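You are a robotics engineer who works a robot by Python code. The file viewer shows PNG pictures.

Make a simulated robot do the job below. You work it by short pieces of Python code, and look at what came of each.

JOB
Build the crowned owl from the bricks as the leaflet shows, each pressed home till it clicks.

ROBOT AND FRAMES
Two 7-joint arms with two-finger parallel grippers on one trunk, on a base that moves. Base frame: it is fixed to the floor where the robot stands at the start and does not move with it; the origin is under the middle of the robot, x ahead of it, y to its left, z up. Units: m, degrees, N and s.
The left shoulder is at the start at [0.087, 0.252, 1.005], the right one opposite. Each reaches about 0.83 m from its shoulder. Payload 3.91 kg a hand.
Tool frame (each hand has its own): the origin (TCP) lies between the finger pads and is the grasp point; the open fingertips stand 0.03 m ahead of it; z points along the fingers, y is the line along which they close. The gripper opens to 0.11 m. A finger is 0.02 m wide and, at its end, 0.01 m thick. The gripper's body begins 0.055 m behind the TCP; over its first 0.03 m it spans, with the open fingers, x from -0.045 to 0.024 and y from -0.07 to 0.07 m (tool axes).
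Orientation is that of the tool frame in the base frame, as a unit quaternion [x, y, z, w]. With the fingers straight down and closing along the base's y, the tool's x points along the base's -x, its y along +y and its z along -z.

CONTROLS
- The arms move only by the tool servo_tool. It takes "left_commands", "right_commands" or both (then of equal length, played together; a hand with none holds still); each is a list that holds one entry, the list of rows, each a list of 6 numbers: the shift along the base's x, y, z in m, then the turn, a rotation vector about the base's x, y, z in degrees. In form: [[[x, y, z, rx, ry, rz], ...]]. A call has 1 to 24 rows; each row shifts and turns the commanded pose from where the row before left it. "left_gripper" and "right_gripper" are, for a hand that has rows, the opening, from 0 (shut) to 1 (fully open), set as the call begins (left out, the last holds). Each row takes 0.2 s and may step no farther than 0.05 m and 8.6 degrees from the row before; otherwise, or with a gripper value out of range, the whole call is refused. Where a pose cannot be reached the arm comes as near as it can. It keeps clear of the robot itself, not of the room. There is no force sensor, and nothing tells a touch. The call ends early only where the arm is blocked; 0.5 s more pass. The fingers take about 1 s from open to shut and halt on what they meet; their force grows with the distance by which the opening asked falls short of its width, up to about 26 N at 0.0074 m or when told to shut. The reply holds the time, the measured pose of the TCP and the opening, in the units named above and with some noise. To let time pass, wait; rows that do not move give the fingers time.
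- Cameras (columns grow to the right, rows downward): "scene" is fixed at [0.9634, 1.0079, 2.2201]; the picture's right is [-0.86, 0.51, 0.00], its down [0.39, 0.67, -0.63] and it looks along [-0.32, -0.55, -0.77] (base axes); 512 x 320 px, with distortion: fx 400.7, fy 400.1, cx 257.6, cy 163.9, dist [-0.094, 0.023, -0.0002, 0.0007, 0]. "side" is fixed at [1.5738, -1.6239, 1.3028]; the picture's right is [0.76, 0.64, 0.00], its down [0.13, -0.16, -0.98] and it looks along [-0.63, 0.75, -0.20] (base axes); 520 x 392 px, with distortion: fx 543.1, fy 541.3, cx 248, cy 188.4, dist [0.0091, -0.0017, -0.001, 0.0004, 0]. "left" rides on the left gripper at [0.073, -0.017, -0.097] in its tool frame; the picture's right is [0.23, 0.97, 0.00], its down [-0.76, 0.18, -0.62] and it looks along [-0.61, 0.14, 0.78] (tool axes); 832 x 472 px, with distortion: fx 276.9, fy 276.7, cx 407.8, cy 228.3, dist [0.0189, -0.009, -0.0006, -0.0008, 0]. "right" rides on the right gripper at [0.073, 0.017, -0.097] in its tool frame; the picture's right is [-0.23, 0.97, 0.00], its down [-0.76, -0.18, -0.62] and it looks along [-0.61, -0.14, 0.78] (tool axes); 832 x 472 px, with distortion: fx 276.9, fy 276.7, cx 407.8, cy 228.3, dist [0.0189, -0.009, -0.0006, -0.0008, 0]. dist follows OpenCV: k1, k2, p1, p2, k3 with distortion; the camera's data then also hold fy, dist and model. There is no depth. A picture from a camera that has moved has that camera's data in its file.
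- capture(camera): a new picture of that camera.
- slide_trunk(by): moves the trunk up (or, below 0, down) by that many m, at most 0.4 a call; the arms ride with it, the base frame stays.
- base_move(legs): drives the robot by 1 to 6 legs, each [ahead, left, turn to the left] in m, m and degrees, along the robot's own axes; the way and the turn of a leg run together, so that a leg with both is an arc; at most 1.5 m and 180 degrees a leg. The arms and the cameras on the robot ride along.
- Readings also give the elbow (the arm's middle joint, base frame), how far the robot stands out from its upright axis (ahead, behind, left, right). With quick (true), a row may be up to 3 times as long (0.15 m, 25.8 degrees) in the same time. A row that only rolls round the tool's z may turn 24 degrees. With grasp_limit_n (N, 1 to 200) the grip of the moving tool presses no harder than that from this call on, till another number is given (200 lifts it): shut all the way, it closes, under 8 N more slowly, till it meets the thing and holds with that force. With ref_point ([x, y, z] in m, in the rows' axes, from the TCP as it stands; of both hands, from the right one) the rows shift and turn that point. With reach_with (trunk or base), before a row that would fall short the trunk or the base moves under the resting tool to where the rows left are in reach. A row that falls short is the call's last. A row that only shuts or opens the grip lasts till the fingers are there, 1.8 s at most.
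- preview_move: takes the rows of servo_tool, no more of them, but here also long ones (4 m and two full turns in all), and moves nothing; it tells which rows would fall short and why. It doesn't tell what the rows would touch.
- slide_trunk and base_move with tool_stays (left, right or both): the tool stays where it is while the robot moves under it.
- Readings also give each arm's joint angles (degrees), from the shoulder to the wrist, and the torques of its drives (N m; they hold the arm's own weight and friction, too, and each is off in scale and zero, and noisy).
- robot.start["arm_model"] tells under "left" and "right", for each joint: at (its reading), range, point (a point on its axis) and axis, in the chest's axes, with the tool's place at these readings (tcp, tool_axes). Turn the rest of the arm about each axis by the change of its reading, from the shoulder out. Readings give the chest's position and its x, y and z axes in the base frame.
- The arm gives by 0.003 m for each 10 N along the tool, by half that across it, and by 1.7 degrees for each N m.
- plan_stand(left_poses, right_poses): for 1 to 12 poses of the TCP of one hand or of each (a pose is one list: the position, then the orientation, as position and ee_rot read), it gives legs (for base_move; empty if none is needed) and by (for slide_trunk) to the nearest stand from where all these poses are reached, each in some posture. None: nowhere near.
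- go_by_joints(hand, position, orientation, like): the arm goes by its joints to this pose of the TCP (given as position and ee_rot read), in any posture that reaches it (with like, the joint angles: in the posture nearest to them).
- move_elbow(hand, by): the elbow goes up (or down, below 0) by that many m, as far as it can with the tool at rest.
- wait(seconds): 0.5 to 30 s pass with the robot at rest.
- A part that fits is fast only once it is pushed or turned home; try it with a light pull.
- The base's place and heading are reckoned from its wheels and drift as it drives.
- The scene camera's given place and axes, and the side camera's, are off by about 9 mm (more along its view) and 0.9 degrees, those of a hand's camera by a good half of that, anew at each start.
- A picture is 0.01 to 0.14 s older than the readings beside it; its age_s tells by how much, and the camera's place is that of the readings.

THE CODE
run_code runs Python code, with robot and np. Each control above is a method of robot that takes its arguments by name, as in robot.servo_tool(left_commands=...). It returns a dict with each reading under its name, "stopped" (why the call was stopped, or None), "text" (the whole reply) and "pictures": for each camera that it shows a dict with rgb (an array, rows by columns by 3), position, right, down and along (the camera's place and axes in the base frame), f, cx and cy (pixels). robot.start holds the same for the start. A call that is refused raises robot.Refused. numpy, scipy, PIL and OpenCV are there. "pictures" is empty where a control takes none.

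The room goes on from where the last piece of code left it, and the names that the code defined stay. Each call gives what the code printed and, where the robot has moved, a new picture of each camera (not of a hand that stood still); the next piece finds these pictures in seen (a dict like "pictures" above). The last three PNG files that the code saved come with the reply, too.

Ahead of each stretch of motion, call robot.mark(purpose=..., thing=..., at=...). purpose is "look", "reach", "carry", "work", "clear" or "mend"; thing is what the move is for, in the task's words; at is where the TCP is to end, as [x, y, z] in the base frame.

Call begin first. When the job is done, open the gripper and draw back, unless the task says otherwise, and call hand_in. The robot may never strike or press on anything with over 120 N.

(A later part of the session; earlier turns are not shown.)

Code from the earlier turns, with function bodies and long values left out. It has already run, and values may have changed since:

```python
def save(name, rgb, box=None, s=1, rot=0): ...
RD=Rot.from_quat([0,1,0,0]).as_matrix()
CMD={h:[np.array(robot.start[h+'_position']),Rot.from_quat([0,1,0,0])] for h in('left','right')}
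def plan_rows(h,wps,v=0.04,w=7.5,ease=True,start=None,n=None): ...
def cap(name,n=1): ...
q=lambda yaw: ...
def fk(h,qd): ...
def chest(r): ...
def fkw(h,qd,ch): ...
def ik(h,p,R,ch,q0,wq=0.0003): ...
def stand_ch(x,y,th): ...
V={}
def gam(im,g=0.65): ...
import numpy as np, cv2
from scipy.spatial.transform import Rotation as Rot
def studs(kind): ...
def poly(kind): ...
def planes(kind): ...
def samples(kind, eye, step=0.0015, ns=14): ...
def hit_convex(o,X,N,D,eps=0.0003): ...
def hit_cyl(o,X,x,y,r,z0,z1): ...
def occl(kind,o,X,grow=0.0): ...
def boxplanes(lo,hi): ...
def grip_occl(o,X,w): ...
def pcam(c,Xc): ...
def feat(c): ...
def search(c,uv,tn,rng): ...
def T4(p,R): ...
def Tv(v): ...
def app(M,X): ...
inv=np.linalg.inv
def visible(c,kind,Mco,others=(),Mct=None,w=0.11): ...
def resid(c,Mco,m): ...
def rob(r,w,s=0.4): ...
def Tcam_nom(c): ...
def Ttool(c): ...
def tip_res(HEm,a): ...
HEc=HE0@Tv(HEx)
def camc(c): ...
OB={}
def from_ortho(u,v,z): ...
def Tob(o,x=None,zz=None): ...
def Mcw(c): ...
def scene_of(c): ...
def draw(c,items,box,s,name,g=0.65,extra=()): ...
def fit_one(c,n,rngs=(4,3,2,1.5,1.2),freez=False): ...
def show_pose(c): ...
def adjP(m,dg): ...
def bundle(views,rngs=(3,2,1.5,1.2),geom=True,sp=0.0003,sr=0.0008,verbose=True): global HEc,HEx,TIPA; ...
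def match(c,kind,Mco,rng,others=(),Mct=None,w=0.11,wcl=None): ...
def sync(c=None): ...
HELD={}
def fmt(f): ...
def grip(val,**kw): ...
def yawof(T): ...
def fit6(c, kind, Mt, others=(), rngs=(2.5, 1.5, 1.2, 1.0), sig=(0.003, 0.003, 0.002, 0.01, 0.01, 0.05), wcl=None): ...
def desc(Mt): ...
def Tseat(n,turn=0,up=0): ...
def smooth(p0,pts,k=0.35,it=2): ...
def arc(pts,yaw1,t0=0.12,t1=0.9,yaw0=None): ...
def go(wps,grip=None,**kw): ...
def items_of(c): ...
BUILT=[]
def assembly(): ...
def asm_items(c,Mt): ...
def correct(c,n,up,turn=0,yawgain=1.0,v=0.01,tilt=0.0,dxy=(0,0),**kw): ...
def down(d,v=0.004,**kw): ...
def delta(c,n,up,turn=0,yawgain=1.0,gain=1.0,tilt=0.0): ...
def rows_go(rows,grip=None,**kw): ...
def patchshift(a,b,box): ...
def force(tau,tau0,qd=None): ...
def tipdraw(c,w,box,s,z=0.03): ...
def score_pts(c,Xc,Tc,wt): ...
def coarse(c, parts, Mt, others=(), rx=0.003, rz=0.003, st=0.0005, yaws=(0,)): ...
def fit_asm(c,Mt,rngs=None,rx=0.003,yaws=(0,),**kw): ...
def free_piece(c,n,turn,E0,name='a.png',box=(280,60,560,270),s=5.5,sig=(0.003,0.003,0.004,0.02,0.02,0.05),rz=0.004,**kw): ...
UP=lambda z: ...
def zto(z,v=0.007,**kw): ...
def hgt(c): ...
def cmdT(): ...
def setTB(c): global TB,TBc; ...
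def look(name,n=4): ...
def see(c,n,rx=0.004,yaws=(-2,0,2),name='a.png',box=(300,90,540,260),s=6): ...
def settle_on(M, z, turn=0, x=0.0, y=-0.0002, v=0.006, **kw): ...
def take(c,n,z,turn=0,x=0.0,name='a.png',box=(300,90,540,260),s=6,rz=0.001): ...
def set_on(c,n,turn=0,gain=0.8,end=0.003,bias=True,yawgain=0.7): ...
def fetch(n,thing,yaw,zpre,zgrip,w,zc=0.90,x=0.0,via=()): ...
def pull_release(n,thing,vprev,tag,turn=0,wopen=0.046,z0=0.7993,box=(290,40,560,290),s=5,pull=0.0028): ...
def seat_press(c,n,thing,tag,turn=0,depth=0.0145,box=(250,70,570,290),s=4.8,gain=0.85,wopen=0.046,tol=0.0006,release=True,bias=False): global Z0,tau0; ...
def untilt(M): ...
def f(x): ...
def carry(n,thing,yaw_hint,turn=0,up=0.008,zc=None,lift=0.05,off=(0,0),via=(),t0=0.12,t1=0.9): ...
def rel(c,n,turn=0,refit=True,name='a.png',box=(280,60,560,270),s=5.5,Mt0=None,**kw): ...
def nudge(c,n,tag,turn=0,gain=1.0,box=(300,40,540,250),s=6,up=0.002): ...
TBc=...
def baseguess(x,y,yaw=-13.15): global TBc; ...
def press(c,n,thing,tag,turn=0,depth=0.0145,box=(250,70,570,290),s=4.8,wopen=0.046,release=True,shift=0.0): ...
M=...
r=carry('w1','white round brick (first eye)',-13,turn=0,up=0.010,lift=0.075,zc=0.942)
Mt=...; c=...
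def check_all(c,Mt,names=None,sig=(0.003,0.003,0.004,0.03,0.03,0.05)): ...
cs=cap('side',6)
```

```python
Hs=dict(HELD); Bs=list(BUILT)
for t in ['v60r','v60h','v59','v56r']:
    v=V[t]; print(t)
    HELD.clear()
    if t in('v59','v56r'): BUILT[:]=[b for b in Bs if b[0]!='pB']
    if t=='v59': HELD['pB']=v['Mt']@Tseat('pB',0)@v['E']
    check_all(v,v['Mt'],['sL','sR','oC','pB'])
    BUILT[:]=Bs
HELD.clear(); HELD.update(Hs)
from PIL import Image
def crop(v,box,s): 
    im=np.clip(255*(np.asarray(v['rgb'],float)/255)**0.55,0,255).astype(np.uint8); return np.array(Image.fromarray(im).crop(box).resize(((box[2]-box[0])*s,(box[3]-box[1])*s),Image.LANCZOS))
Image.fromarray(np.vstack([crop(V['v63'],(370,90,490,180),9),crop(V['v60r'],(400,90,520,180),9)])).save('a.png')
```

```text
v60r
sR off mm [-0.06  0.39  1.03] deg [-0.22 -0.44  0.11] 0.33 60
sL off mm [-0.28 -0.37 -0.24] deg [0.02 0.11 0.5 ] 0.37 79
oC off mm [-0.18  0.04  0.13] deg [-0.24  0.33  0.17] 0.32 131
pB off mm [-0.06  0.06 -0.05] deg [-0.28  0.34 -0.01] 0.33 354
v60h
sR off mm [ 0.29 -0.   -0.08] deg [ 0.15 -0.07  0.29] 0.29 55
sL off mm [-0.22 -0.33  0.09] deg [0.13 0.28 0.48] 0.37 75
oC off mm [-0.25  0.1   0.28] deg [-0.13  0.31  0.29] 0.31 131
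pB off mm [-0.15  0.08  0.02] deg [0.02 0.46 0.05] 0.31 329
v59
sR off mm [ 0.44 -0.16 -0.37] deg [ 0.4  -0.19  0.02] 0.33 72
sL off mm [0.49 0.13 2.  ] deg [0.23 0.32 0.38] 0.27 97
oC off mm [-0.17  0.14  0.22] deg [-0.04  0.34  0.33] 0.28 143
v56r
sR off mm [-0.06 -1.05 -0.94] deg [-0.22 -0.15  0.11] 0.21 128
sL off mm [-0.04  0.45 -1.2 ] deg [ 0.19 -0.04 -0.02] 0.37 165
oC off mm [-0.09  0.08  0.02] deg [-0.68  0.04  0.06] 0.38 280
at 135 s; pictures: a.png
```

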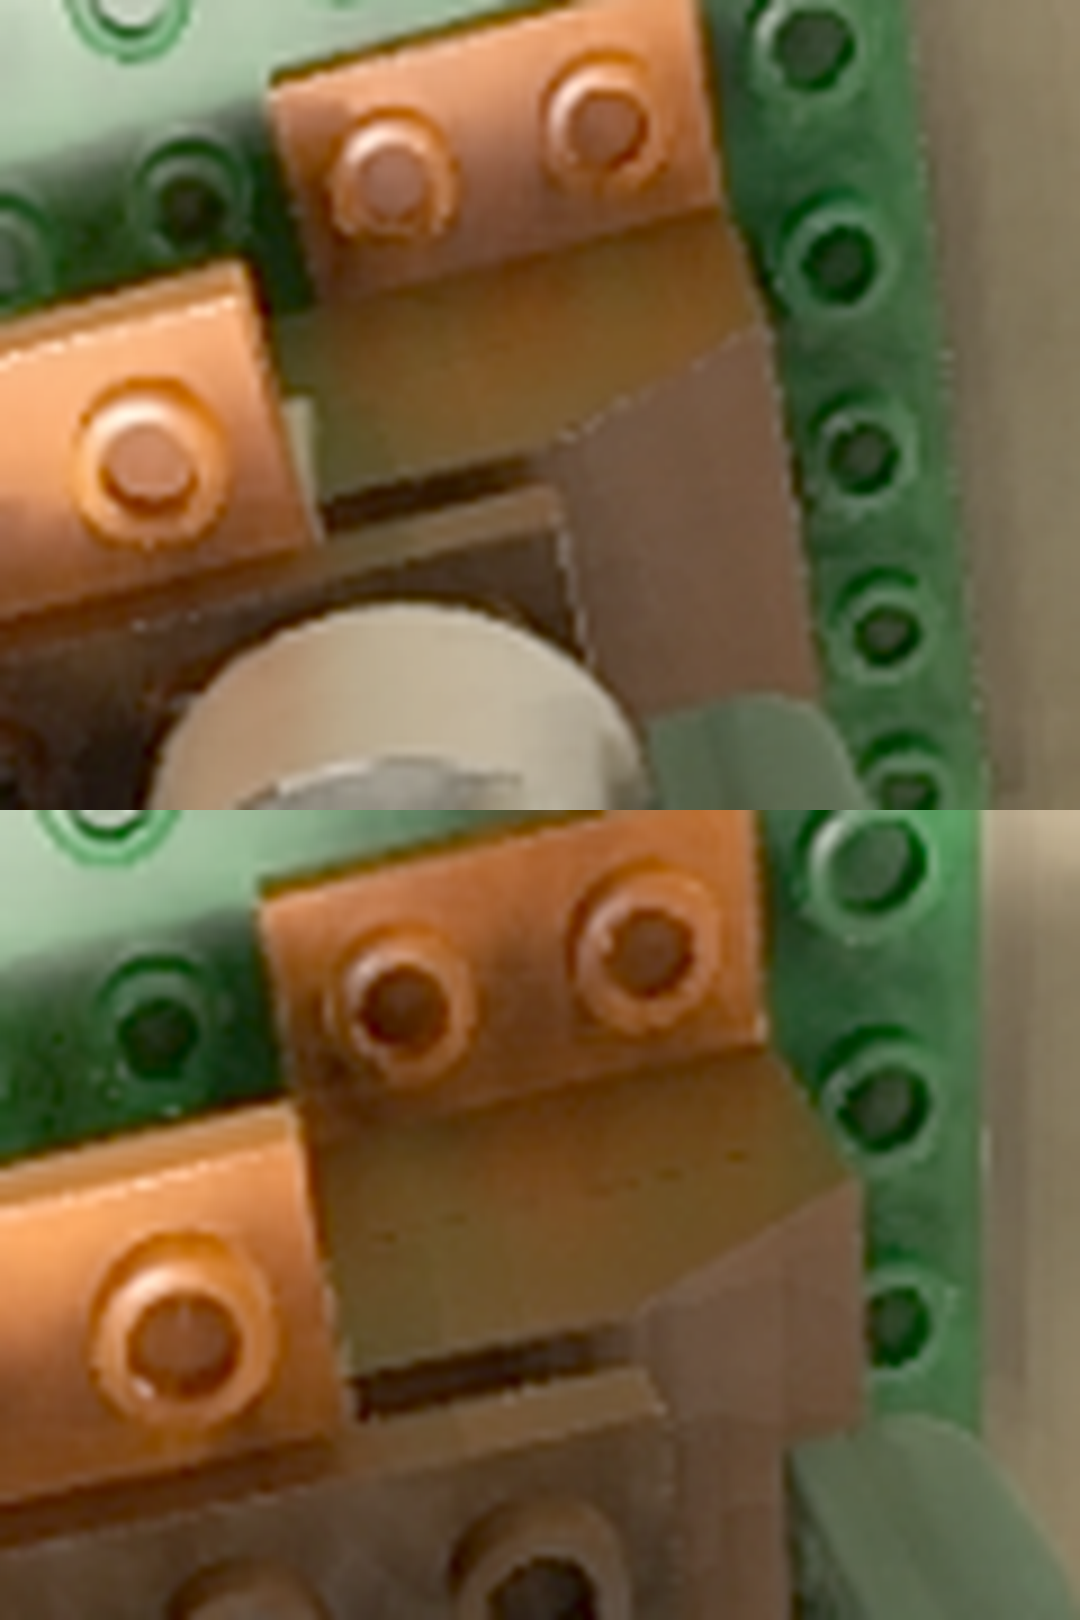

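```python
TB=Ttool(c)@Mt
c=seat_press(c,'w1','white round brick (first eye)','v64',turn=0,depth=0.014,box=(280,30,540,260),s=5,gain=0.95,wopen=0.046,tol=0.0007)
```

```text
shift [ 1.33 -2.84 -4.08] [0.   0.   0.77]
right t 136.2 p [ 0.5364 -0.0406  0.9065] err mm [-2.6  3.5 -0.5] deg [ 0.09 -0.24 -0.27] w 0.0301 stop None 
   q [125.4, 63.1, -71.2, 127.7, -78.7, 104.8, -41.7] tau [10.79, 0.95, 6.55, -1.11, 0.03, 0.15, -0.07]
v64s tool [535.74 -40.49 906.39   0.13  -0.18 -12.76] cmd err mm [-3.25  3.59 -0.57]
base in world [532.9  -56.45 798.79] [  0.03   0.18 -12.69] {'base': (0.35, 671), 'oA': (0.26, 117), 'oB': (0.31, 119), 'long': (0.35, 89), 'cream': (0.55, 16), 'sR': (0.44, 66), 'sL': (0.41, 88), 'oC': (0.4, 128), 'pB': (0.39, 162)}
held in tool xyz [-0.49 -0.14 39.65]  rpy [-0.   -0.01 -0.09] 0.32 161
piece off its seat mm [-0.33  0.17  3.95] deg [ 0.1  -0.37 -0.16]
set: 107.59 [-0.   1.   0.8]
right t 137.2 p [ 0.5372 -0.0402  0.9012] err mm [-1.8  3.9  8.2] deg [ 0.18 -0.48 -0.27] w 0.0301 stop None 
   q [124.6, 63.2, -71.3, 127.9, -79.6, 104.4, -41.8] tau [4.28, -0.57, 0.8, -0.73, -0.13, -0.41, 0.03]
v64h tool [536.51 -41.24 903.69   0.15  -0.34 -12.96] cmd err mm [-2.48  2.84 10.74]
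base in world [533.64 -57.7  800.08] [ -0.2    0.1  -12.84] {'base': (0.34, 664), 'oA': (0.28, 118), 'oB': (0.31, 117), 'long': (0.31, 87), 'cream': (0.6, 16), 'sR': (0.31, 62), 'sL': (0.36, 89), 'oC': (0.43, 129), 'pB': (0.39, 157)}
held in tool xyz [-0.72 -0.27 39.6 ]  rpy [-0.08  0.09  0.24] 0.37 150
piece off its seat mm [-0.02  0.29  0.06] deg [ 0.27 -0.35  0.12]
pressed: 103.66 travel 3.93 [ 0.5 -1.9 21.9]
right t 137.9 p [ 0.5377 -0.0413  0.9034] err mm [-1.3  2.8 -2.9] deg [-0.04 -0.34 -0.27] w 0.03 stop None 
   q [124.9, 63.0, -70.9, 127.8, -78.9, 104.9, -41.6] tau [11.73, -0.08, 6.84, -1.68, 0.05, 0.09, 0.0]
v64p tool [537.93 -41.09 905.18  -0.05  -0.21 -12.75] cmd err mm [-1.07  2.99 -1.1 ]
base in world [534.87 -57.63 801.82] [ -0.17   0.21 -12.61] {'base': (0.32, 663), 'oA': (0.27, 116), 'oB': (0.3, 116), 'long': (0.3, 89), 'cream': (0.5, 16), 'sR': (0.27, 61), 'sL': (0.38, 89), 'oC': (0.42, 130), 'pB': (0.4, 155)}
held in tool xyz [-0.83 -0.33 39.58]  rpy [-0.05  0.11  0.07] 0.41 156
piece off its seat mm [ 0.11  0.24 -0.17] deg [ 0.07 -0.31 -0.08]
pull: tool over base 103.41 was 103.66 [-0.   0.4 -1.5]
right t 138.4 p [ 0.5369 -0.0401  0.902 ] err mm [-2.1  4.  -1.5] deg [-0.04 -0.34 -0.27] w 0.03 stop None 
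   q [124.6, 63.1, -71.0, 127.9, -79.3, 104.6, -41.7] tau [11.58, 1.13, 7.05, -1.28, -0.02, -0.01, -0.02]
right t 139.0 p [ 0.537  -0.0402  0.9021] err mm [-2.   3.9 -1.4] deg [-0.04 -0.34 -0.27] w 0.0462 stop None 
   q [124.6, 63.1, -71.0, 127.9, -79.3, 104.6, -41.7] tau [11.61, 0.35, 6.61, -1.7, 0.0, 0.1, 0.0]
v64r tool [537.05 -40.25 904.18   0.    -0.22 -12.79] cmd err mm [-1.94  3.83  0.71]
base in world [534.15 -56.47 800.16] [ -0.14   0.14 -12.64] {'base': (0.34, 651), 'oA': (0.28, 116), 'oB': (0.31, 117), 'long': (0.31, 90), 'cream': (0.54, 16), 'sR': (0.33, 64), 'sL': (0.36, 100), 'oC': (0.42, 129), 'pB': (0.4, 190)}
piece in tool xyz [-0.55 -0.09 39.84]  rpy [-0.36  0.35  0.1 ] | off its seat mm [-0.17  0.21  0.23] deg [-0.21 -0.01 -0.05] 0.38 183
104.06
TB [ 0.5342 -0.0565  0.7988] -12.64 in cmd frame [ 0.5358 -0.0602  0.7994] -12.32
at 139 s; pictures: scene, right, side, b.png, a.png
```

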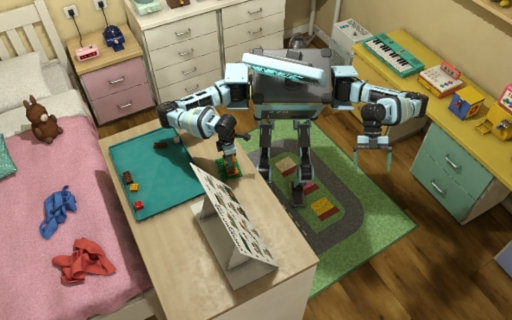

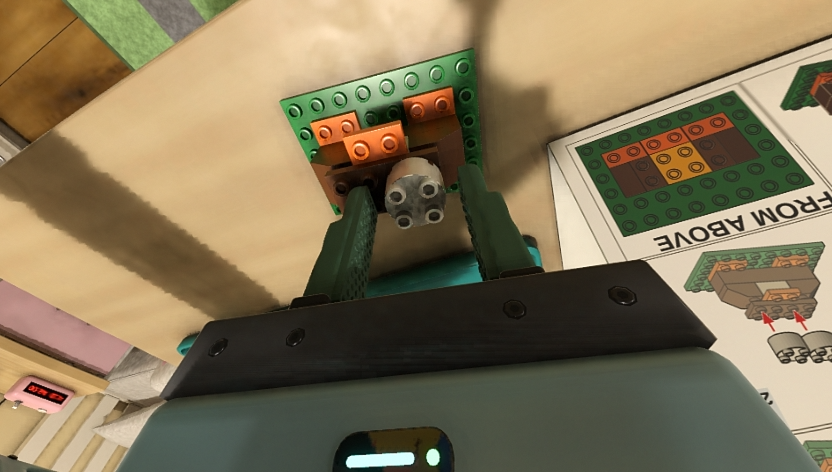

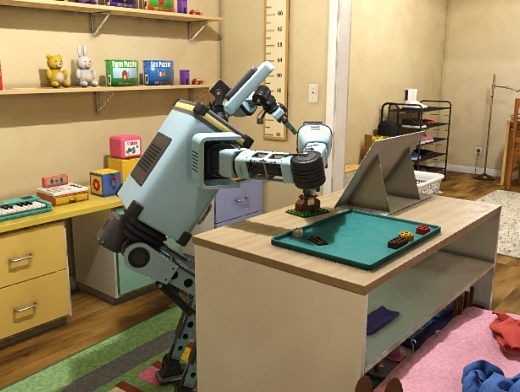

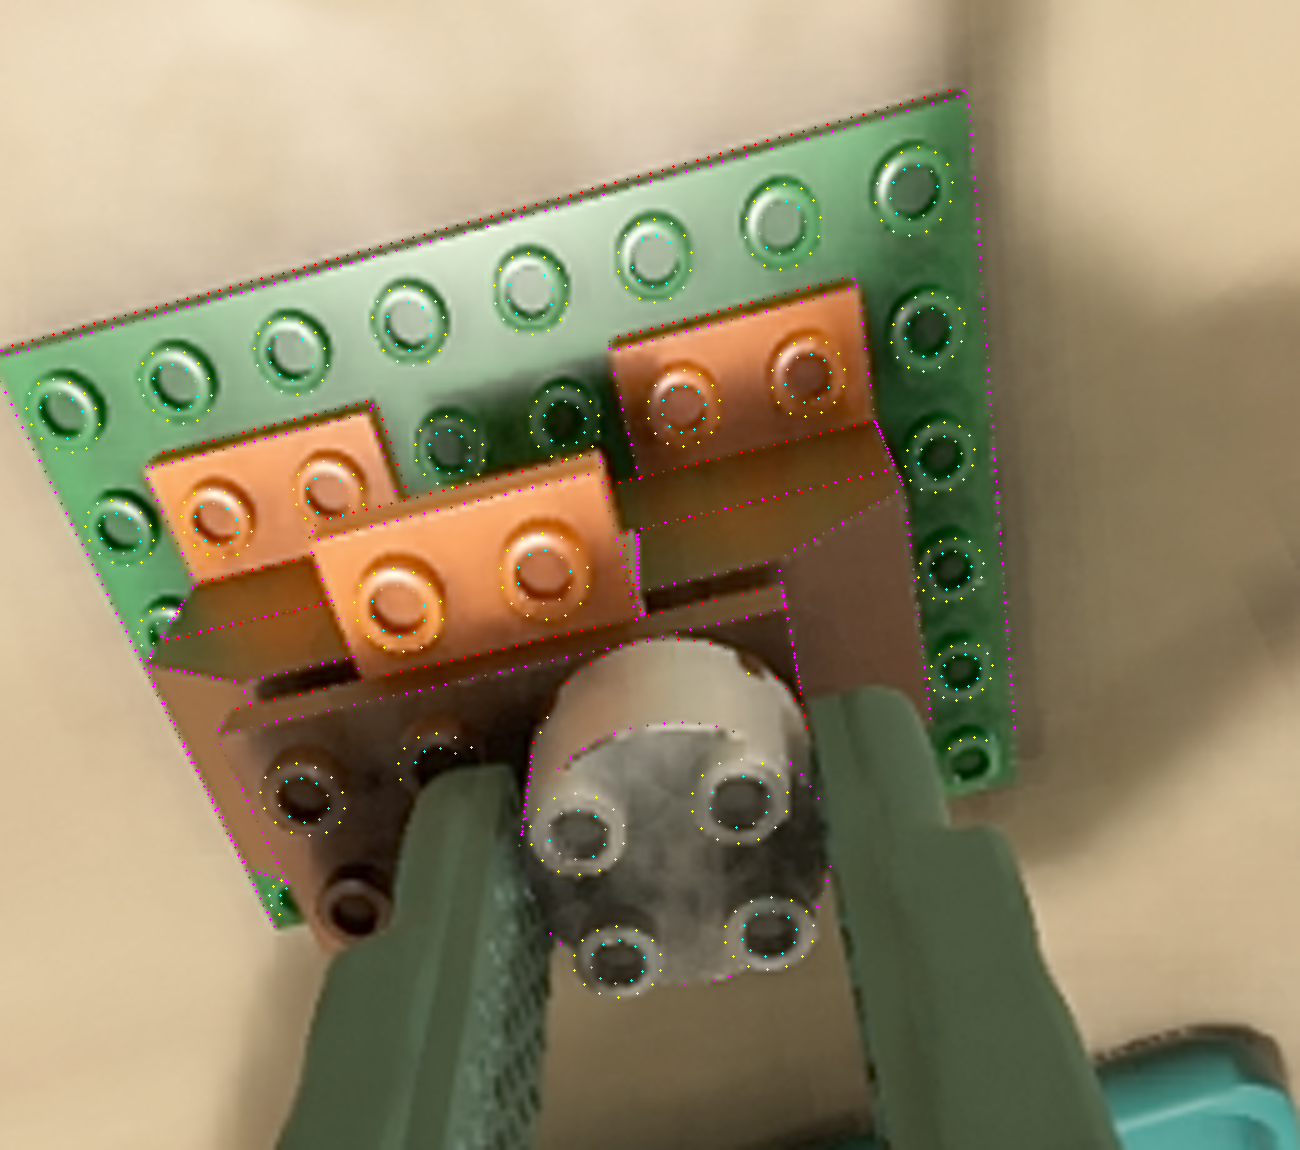

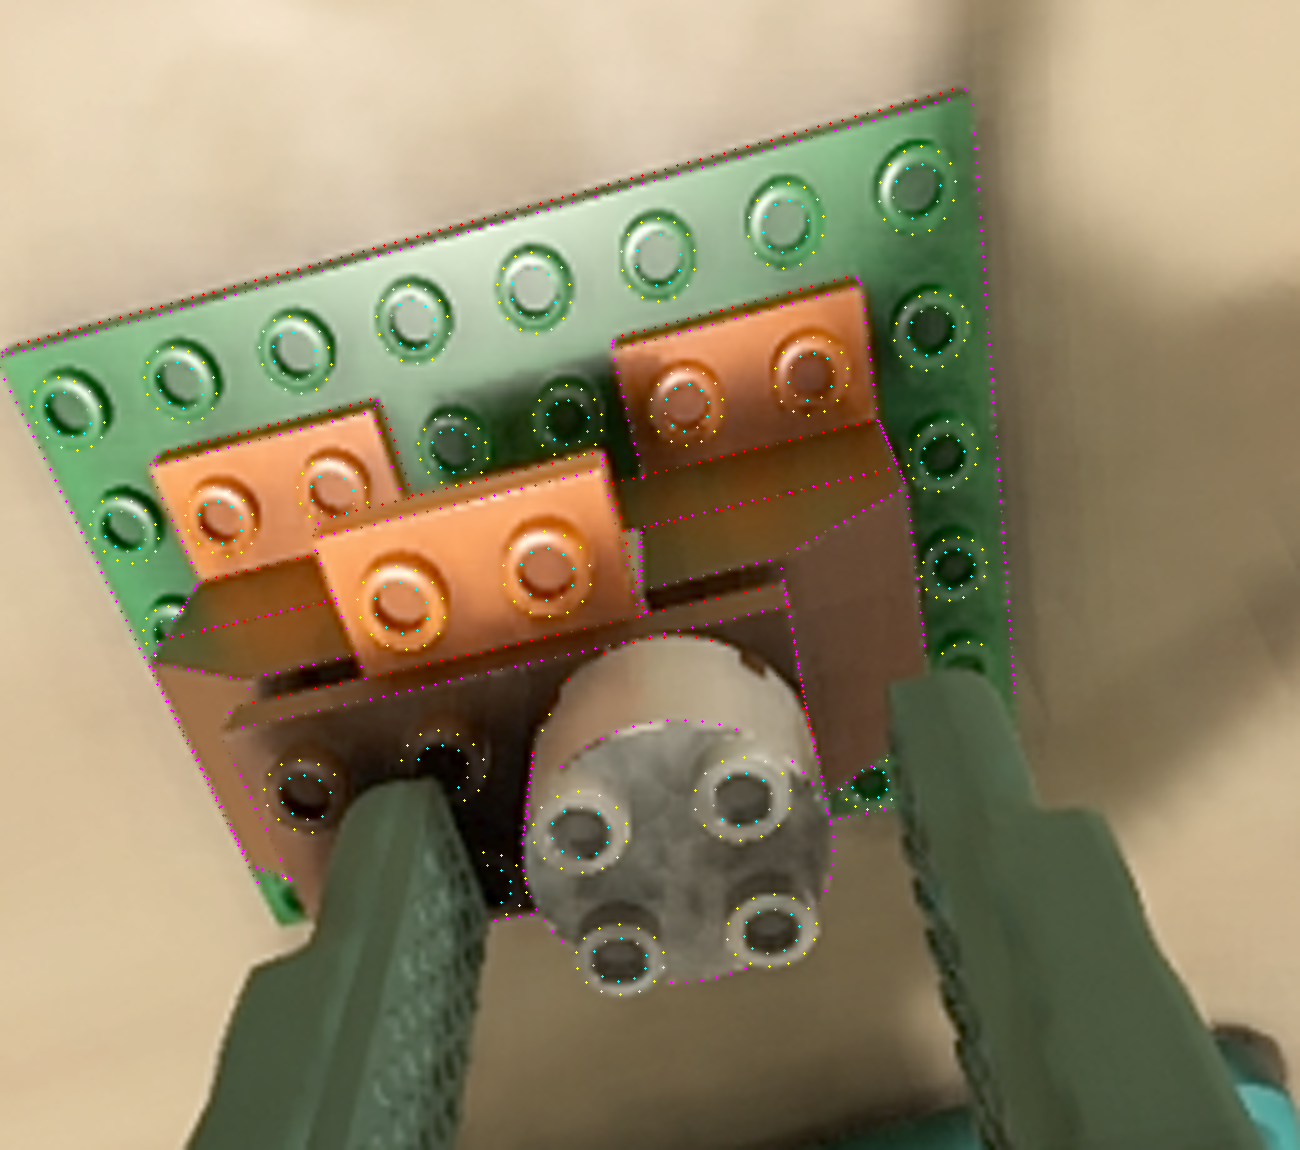

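```python
p0=CMD['right'][0]; g=np.array([0.6725,-0.3322,0.864])
w=arc([[p0[0],p0[1],0.95],[g[0],g[1],0.92],g],9.5)
rows,end=plan_rows('right',w,0.04,7.5)
print(np.round(np.cumsum(np.array(rows),0)*[1e3,1e3,1e3,1,1,1],1))
for t in ['v61','v62']:
    v=V[t]; o=dict(OB['w2']); o['x']=o['x'].copy()
    try:
        see(v,'w2',rx=0.008,yaws=(-8,-4,0,4,8),box=(60,270,200,370),s=8,name=t+'.png')
    except Exception as e: print(e)
    OB['w2']=o
```

```text
[[   0.     0.    19.8    0.     0.    -0. ]
 [  11.   -23.6   44.1    0.     0.     0.9]
 [  27.5  -59.4   40.3    0.     0.     3.7]
 [  44.1  -95.1   36.6    0.     0.     6.5]
 [  60.6 -130.8   32.9    0.     0.     9.3]
 [  77.2 -166.6   29.2    0.     0.    12.1]
 [  93.7 -202.3   25.5    0.     0.    14.9]
 [ 110.3 -238.    21.7    0.     0.    17.7]
 [ 126.4 -272.8   14.1    0.     0.    20.6]
 [ 133.5 -288.1  -19.7    0.     0.    22. ]
 [ 133.5 -288.1  -39.5    0.     0.    22. ]]
w2 in tool xyz [ -66.14 -264.16   57.64]  rpy [-0.07 -0.03 27.46] 0.34 142 | world [ 672.6 -329.9  805. ] 8.34
w2 in tool xyz [ -66.9  -262.4    39.65]  rpy [-0.12 -0.05 29.9 ] 0.35 99 | world [ 671.1 -329.5  806.1] 10.7
at 139 s; pictures: v61.png, v62.png
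```

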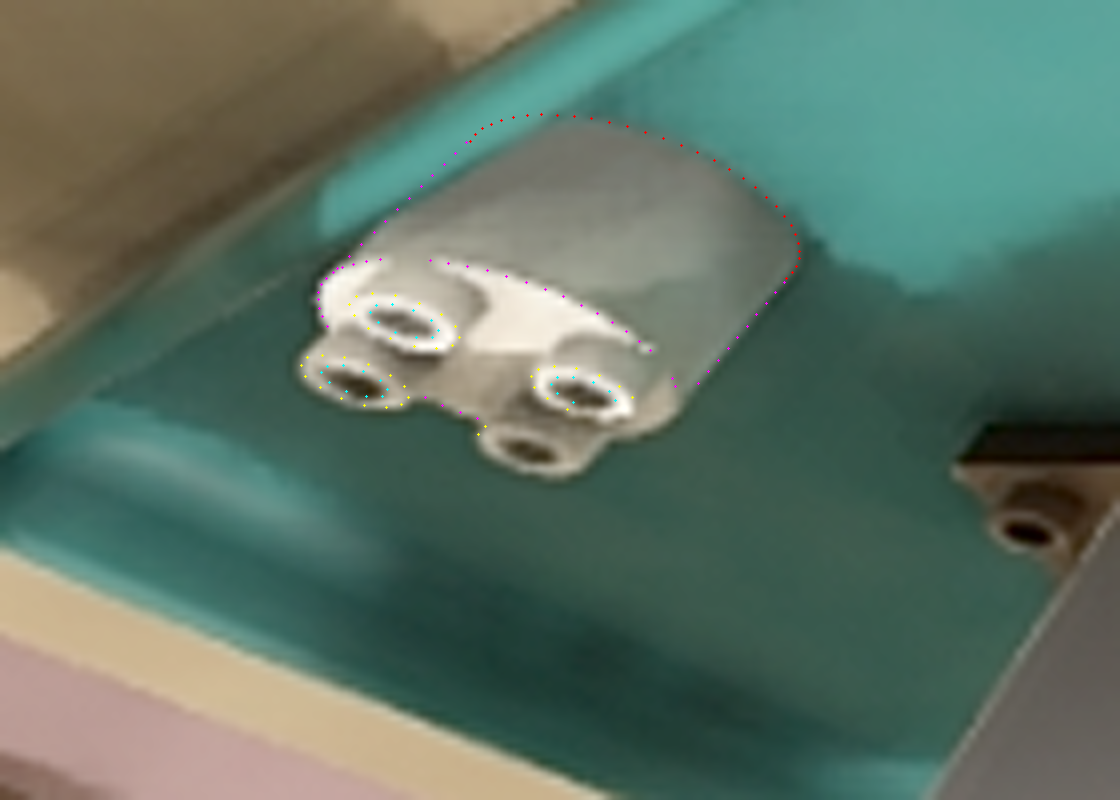

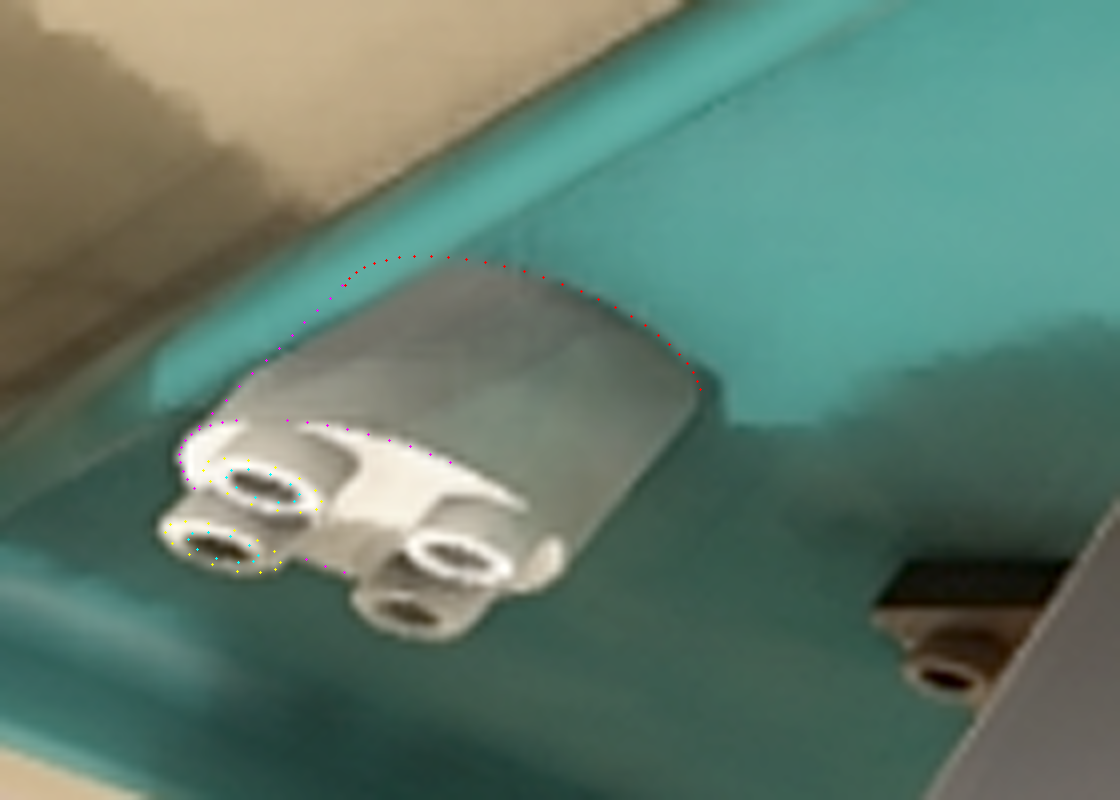

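```python
OB['w2']['x']=np.array([0.672+0.002,-0.3297-0.003,np.radians(9.3)])
r=fetch('w2','white round brick (second eye)',9.3,0.866,0.845,0.046,zc=0.962)
if r is not None:
    c=look('v65'); OB['w2']['x'][:2]-=[0.002,-0.003]
    M=see(c,'w2',rx=0.006,box=(300,90,540,260),s=6,yaws=(-8,-4,0,4,8))
```

```text
right t 141.9 p [ 0.6748 -0.3296  0.8644] err mm [ 0.8  3.1 -1.6] deg [-0.01  0.11 -0.35] w 0.0462 stop None 
   q [113.4, 125.7, -73.5, 129.6, -80.3, 90.6, -124.6] tau [-1.27, 4.09, 7.2, -1.4, 0.07, 0.16, 0.04]
v65 tool [ 672.65 -330.51  865.92   -0.03    0.15    9.11] cmd err mm [-1.35  2.19 -0.08]
w2 in tool xyz [ 0.63  1.23 60.01]  rpy [ 0.02 -0.15 -0.39] 0.26 186 | world [ 671.7 -329.5  805.9] 8.73
at 142 s; pictures: scene, right, side, a.png
```

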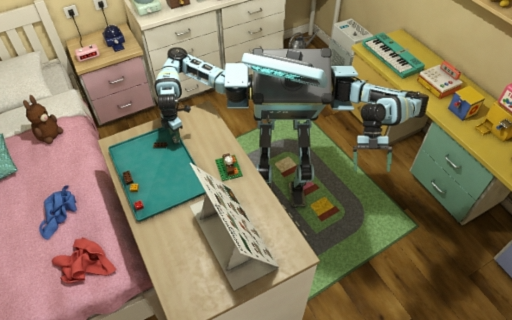

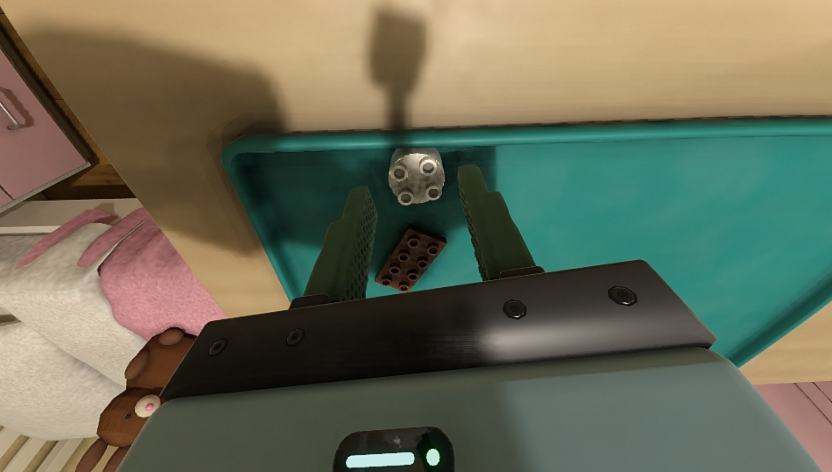

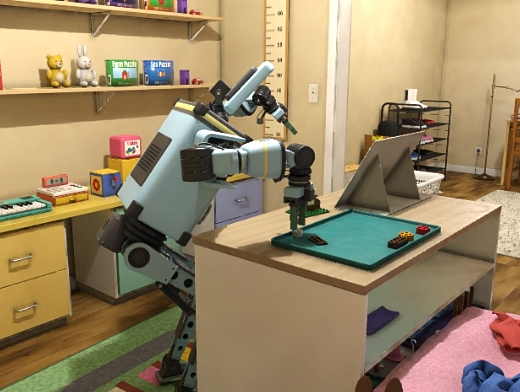

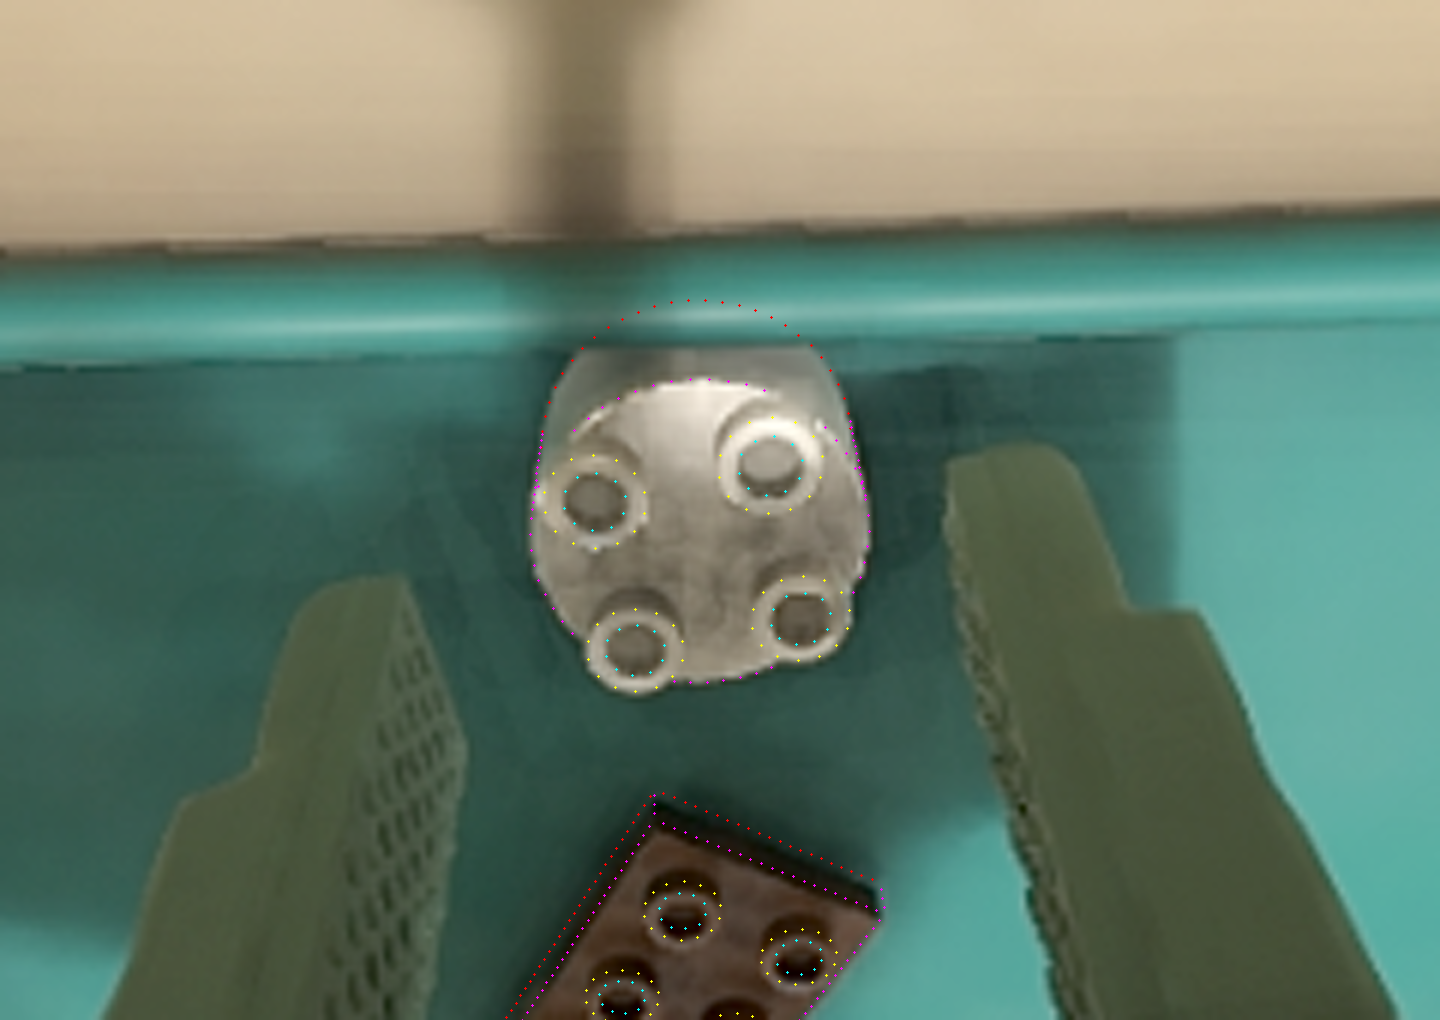

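```python
def ray_tool(c,u,v):
    import cv2
    K=np.array([[276.9,0,407.8],[0,276.7,228.3],[0,0,1]]); D=np.array([0.0189,-0.009,-0.0006,-0.0008,0])
    q=cv2.undistortPoints(np.array([[[u,v]]],float),K,D)[0,0]; d=HEc[:3,:3]@np.array([q[0],q[1],1]); return HEc[:3,3],d
print(HEc.round(4))
for (X,Y) in [(20,371),(400,356),(700,345),(1000,338),(1160,333),(1430,322)]:
    o,d=ray_tool(c,300+X/6-0.5,90+Y/6-0.5)
    print([(h,((o+d*((M[2,3]-h*1e-3-o[2])/d[2])-M[:3,3])[:2]*1e3).round(1)) for h in (9,12)])
```

```text
[[-0.2291 -0.7612 -0.6067  0.0755]
 [ 0.9734 -0.1754 -0.1475  0.0149]
 [ 0.0059 -0.6243  0.7811 -0.0975]
 [ 0.      0.      0.      1.    ]]
[(9, array([ 26.6, -59.1])), (12, array([ 27.5, -57.6]))]
[(9, array([ 20., -24.])), (12, array([ 21.1, -23.3]))]
[(9, array([14.8,  3.4])), (12, array([16. ,  3.6]))]
[(9, array([ 9.1, 30.4])), (12, array([10.4, 30.1]))]
[(9, array([ 6.2, 44.8])), (12, array([ 7.6, 44.1]))]
[(9, array([ 1.6, 68.7])), (12, array([ 3.1, 67.6]))]
at 142 s; pictures: none, as the robot has not moved
```

```python
r=settle_on(M,0.0400,turn=6,x=0.0022)
r=grip(0)
c=look('v66'); take(c,'w2',0.040,turn=6,x=0.0022,box=(320,110,520,260),s=7)
```

```text
step [  1.37   1.42 -20.01] -6.29
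right t 143.1 p [ 0.6726 -0.3275  0.8451] err mm [-2.8  3.8 -0.9] deg [ 0.    0.   -0.38] w 0.0462 stop None 
   q [112.2, 125.5, -76.7, 130.1, -82.5, 86.8, -118.0] tau [-1.87, 4.01, 6.84, -1.28, 0.02, 0.0, 0.02]
right t 143.9 p [ 0.6725 -0.3275  0.8452] err mm [-2.9  3.8 -0.8] deg [ 0.    0.   -0.26] w 0.0303 stop None 
   q [112.2, 125.5, -76.7, 130.1, -82.5, 86.8, -118.0] tau [-1.65, 4.03, 6.84, -1.26, 0.04, 0.07, -0.01]
v66 tool [ 672.84 -327.28  845.73   -0.08    0.08    2.73] cmd err mm [-2.53  4.   -0.26]
held w2 in tool xyz [ 1.45 -0.06 40.19]  rpy [0.01 0.   5.99] 0.34 156
at 144 s; pictures: scene, right, side, a.png
```

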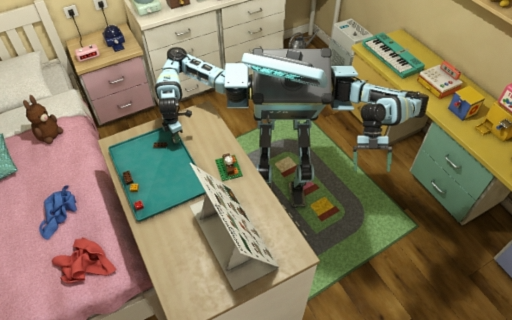

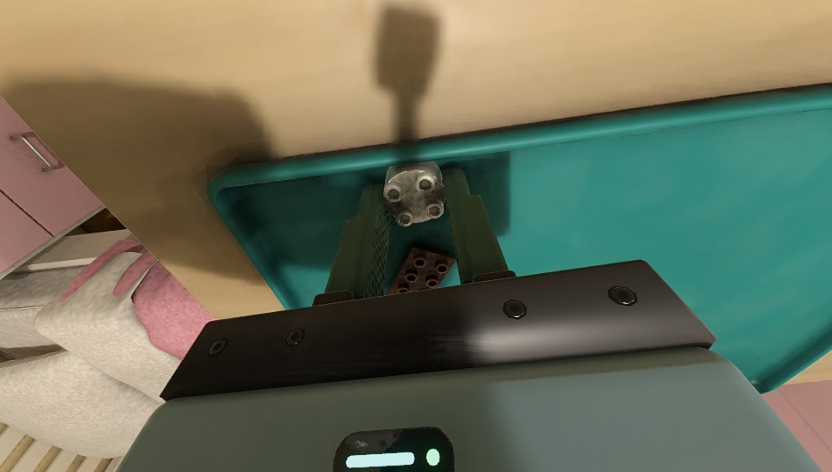

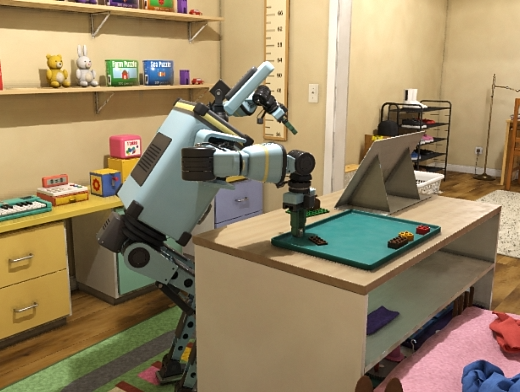

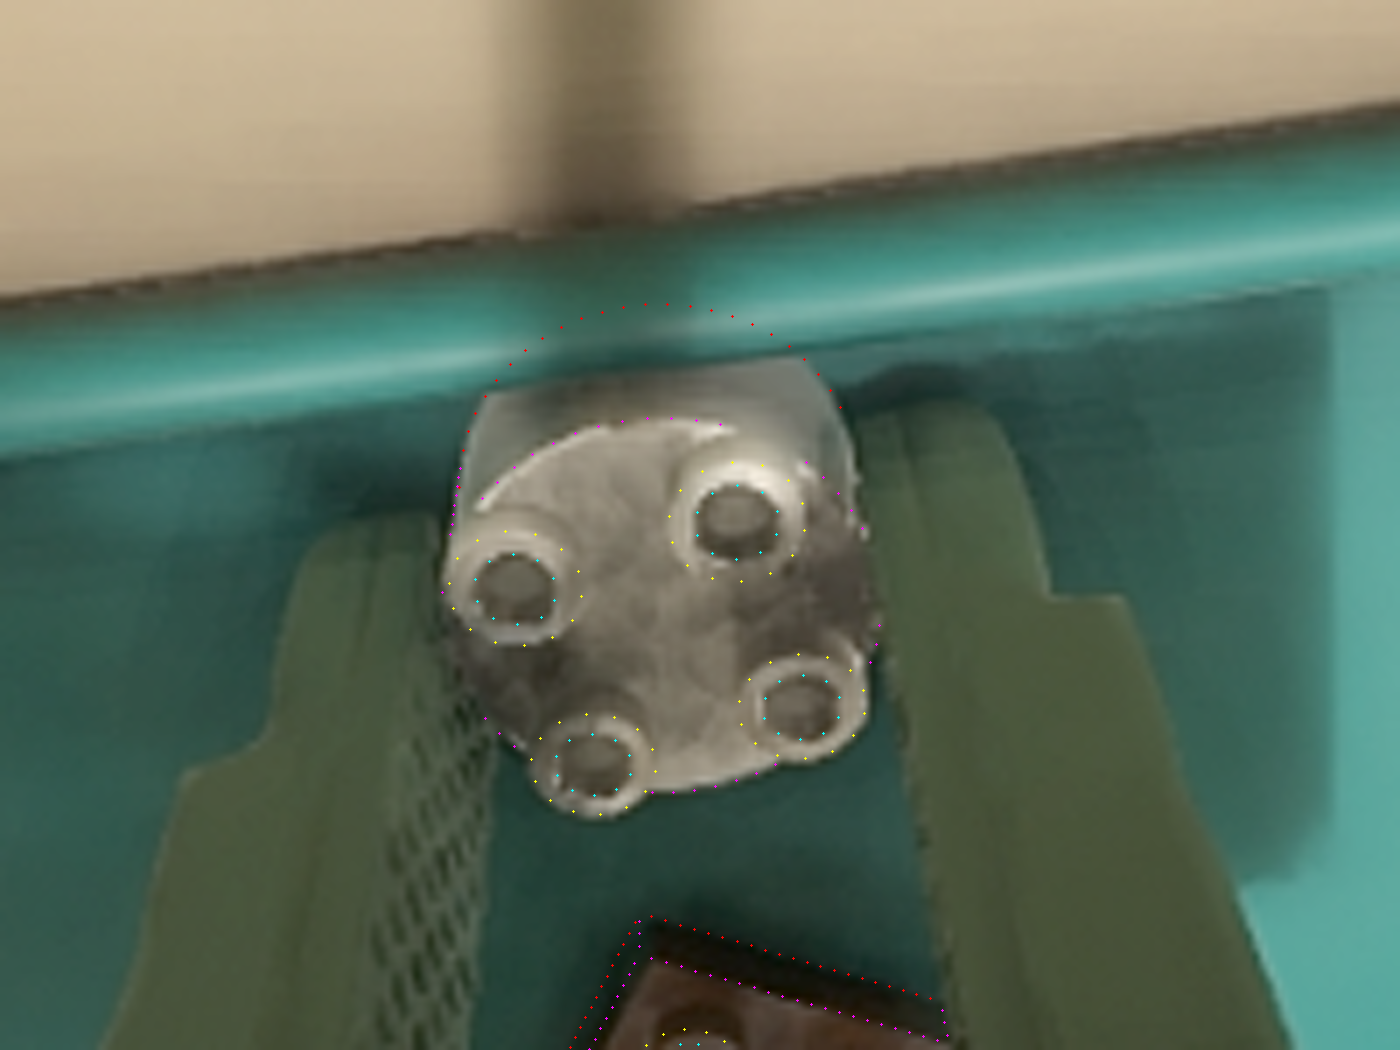

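```python
baseguess(0.5339,-0.0595,-12.35)
Tg=TBc@T4([0,-0.0035,0],np.eye(3))@Tseat('w2',90,0.010)@inv(untilt(HELD['w2'])); g=Tg[:3,3]; yw=yawof(Tg[:3,:3]@RD.T); print(g,yw)
assert abs(yw-71.6)<3
p0=CMD['right'][0]
robot.mark(purpose='carry',thing='white round brick (second eye)',at=(g-[0,0,0.010]).tolist())
r=go(arc([[p0[0]+0.004,p0[1],p0[2]+0.065],[g[0],g[1]-0.006,0.948],g],yw,0.25,0.9))
if r is not None:
    c=look('v67'); Mt=rel(c,'w2',90,box=(290,20,570,280),s=4.8,rx=0.005); print(hgt(c))
```

```text
[ 0.5301 -0.0772  0.9136] 71.6643208474592
right t 147.2 p [ 0.5276 -0.0741  0.9125] err mm [-2.5  3.1 -1.1] deg [ 0.39 -0.14 -0.22] w 0.0303 stop None 
   q [119.1, 66.7, -61.7, 133.8, -76.2, 107.6, -123.3] tau [9.87, 1.77, 6.64, -1.54, 0.02, 0.02, 0.05]
v67 tool [529.26 -73.37 912.9   -0.09  -0.37  71.41] cmd err mm [-0.87  3.79 -0.69]
base in world [535.17 -54.31 797.95] [ -0.29  -0.03 -12.62] {'base': (0.31, 654), 'oB': (0.29, 148), 'long': (0.49, 121), 'cream': (0.69, 17), 'sR': (0.46, 133), 'oC': (0.36, 34), 'pB': (0.49, 63), 'w1': (0.43, 121)}
held in tool xyz [ 1.33 -0.11 40.21]  rpy [0.01 0.   5.8 ] 0.39 155
piece off its seat mm [-5.35  1.5  10.62] deg [-0.08 -0.65 -0.16]
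114.84
at 147 s; pictures: scene, right, side, a.png
```

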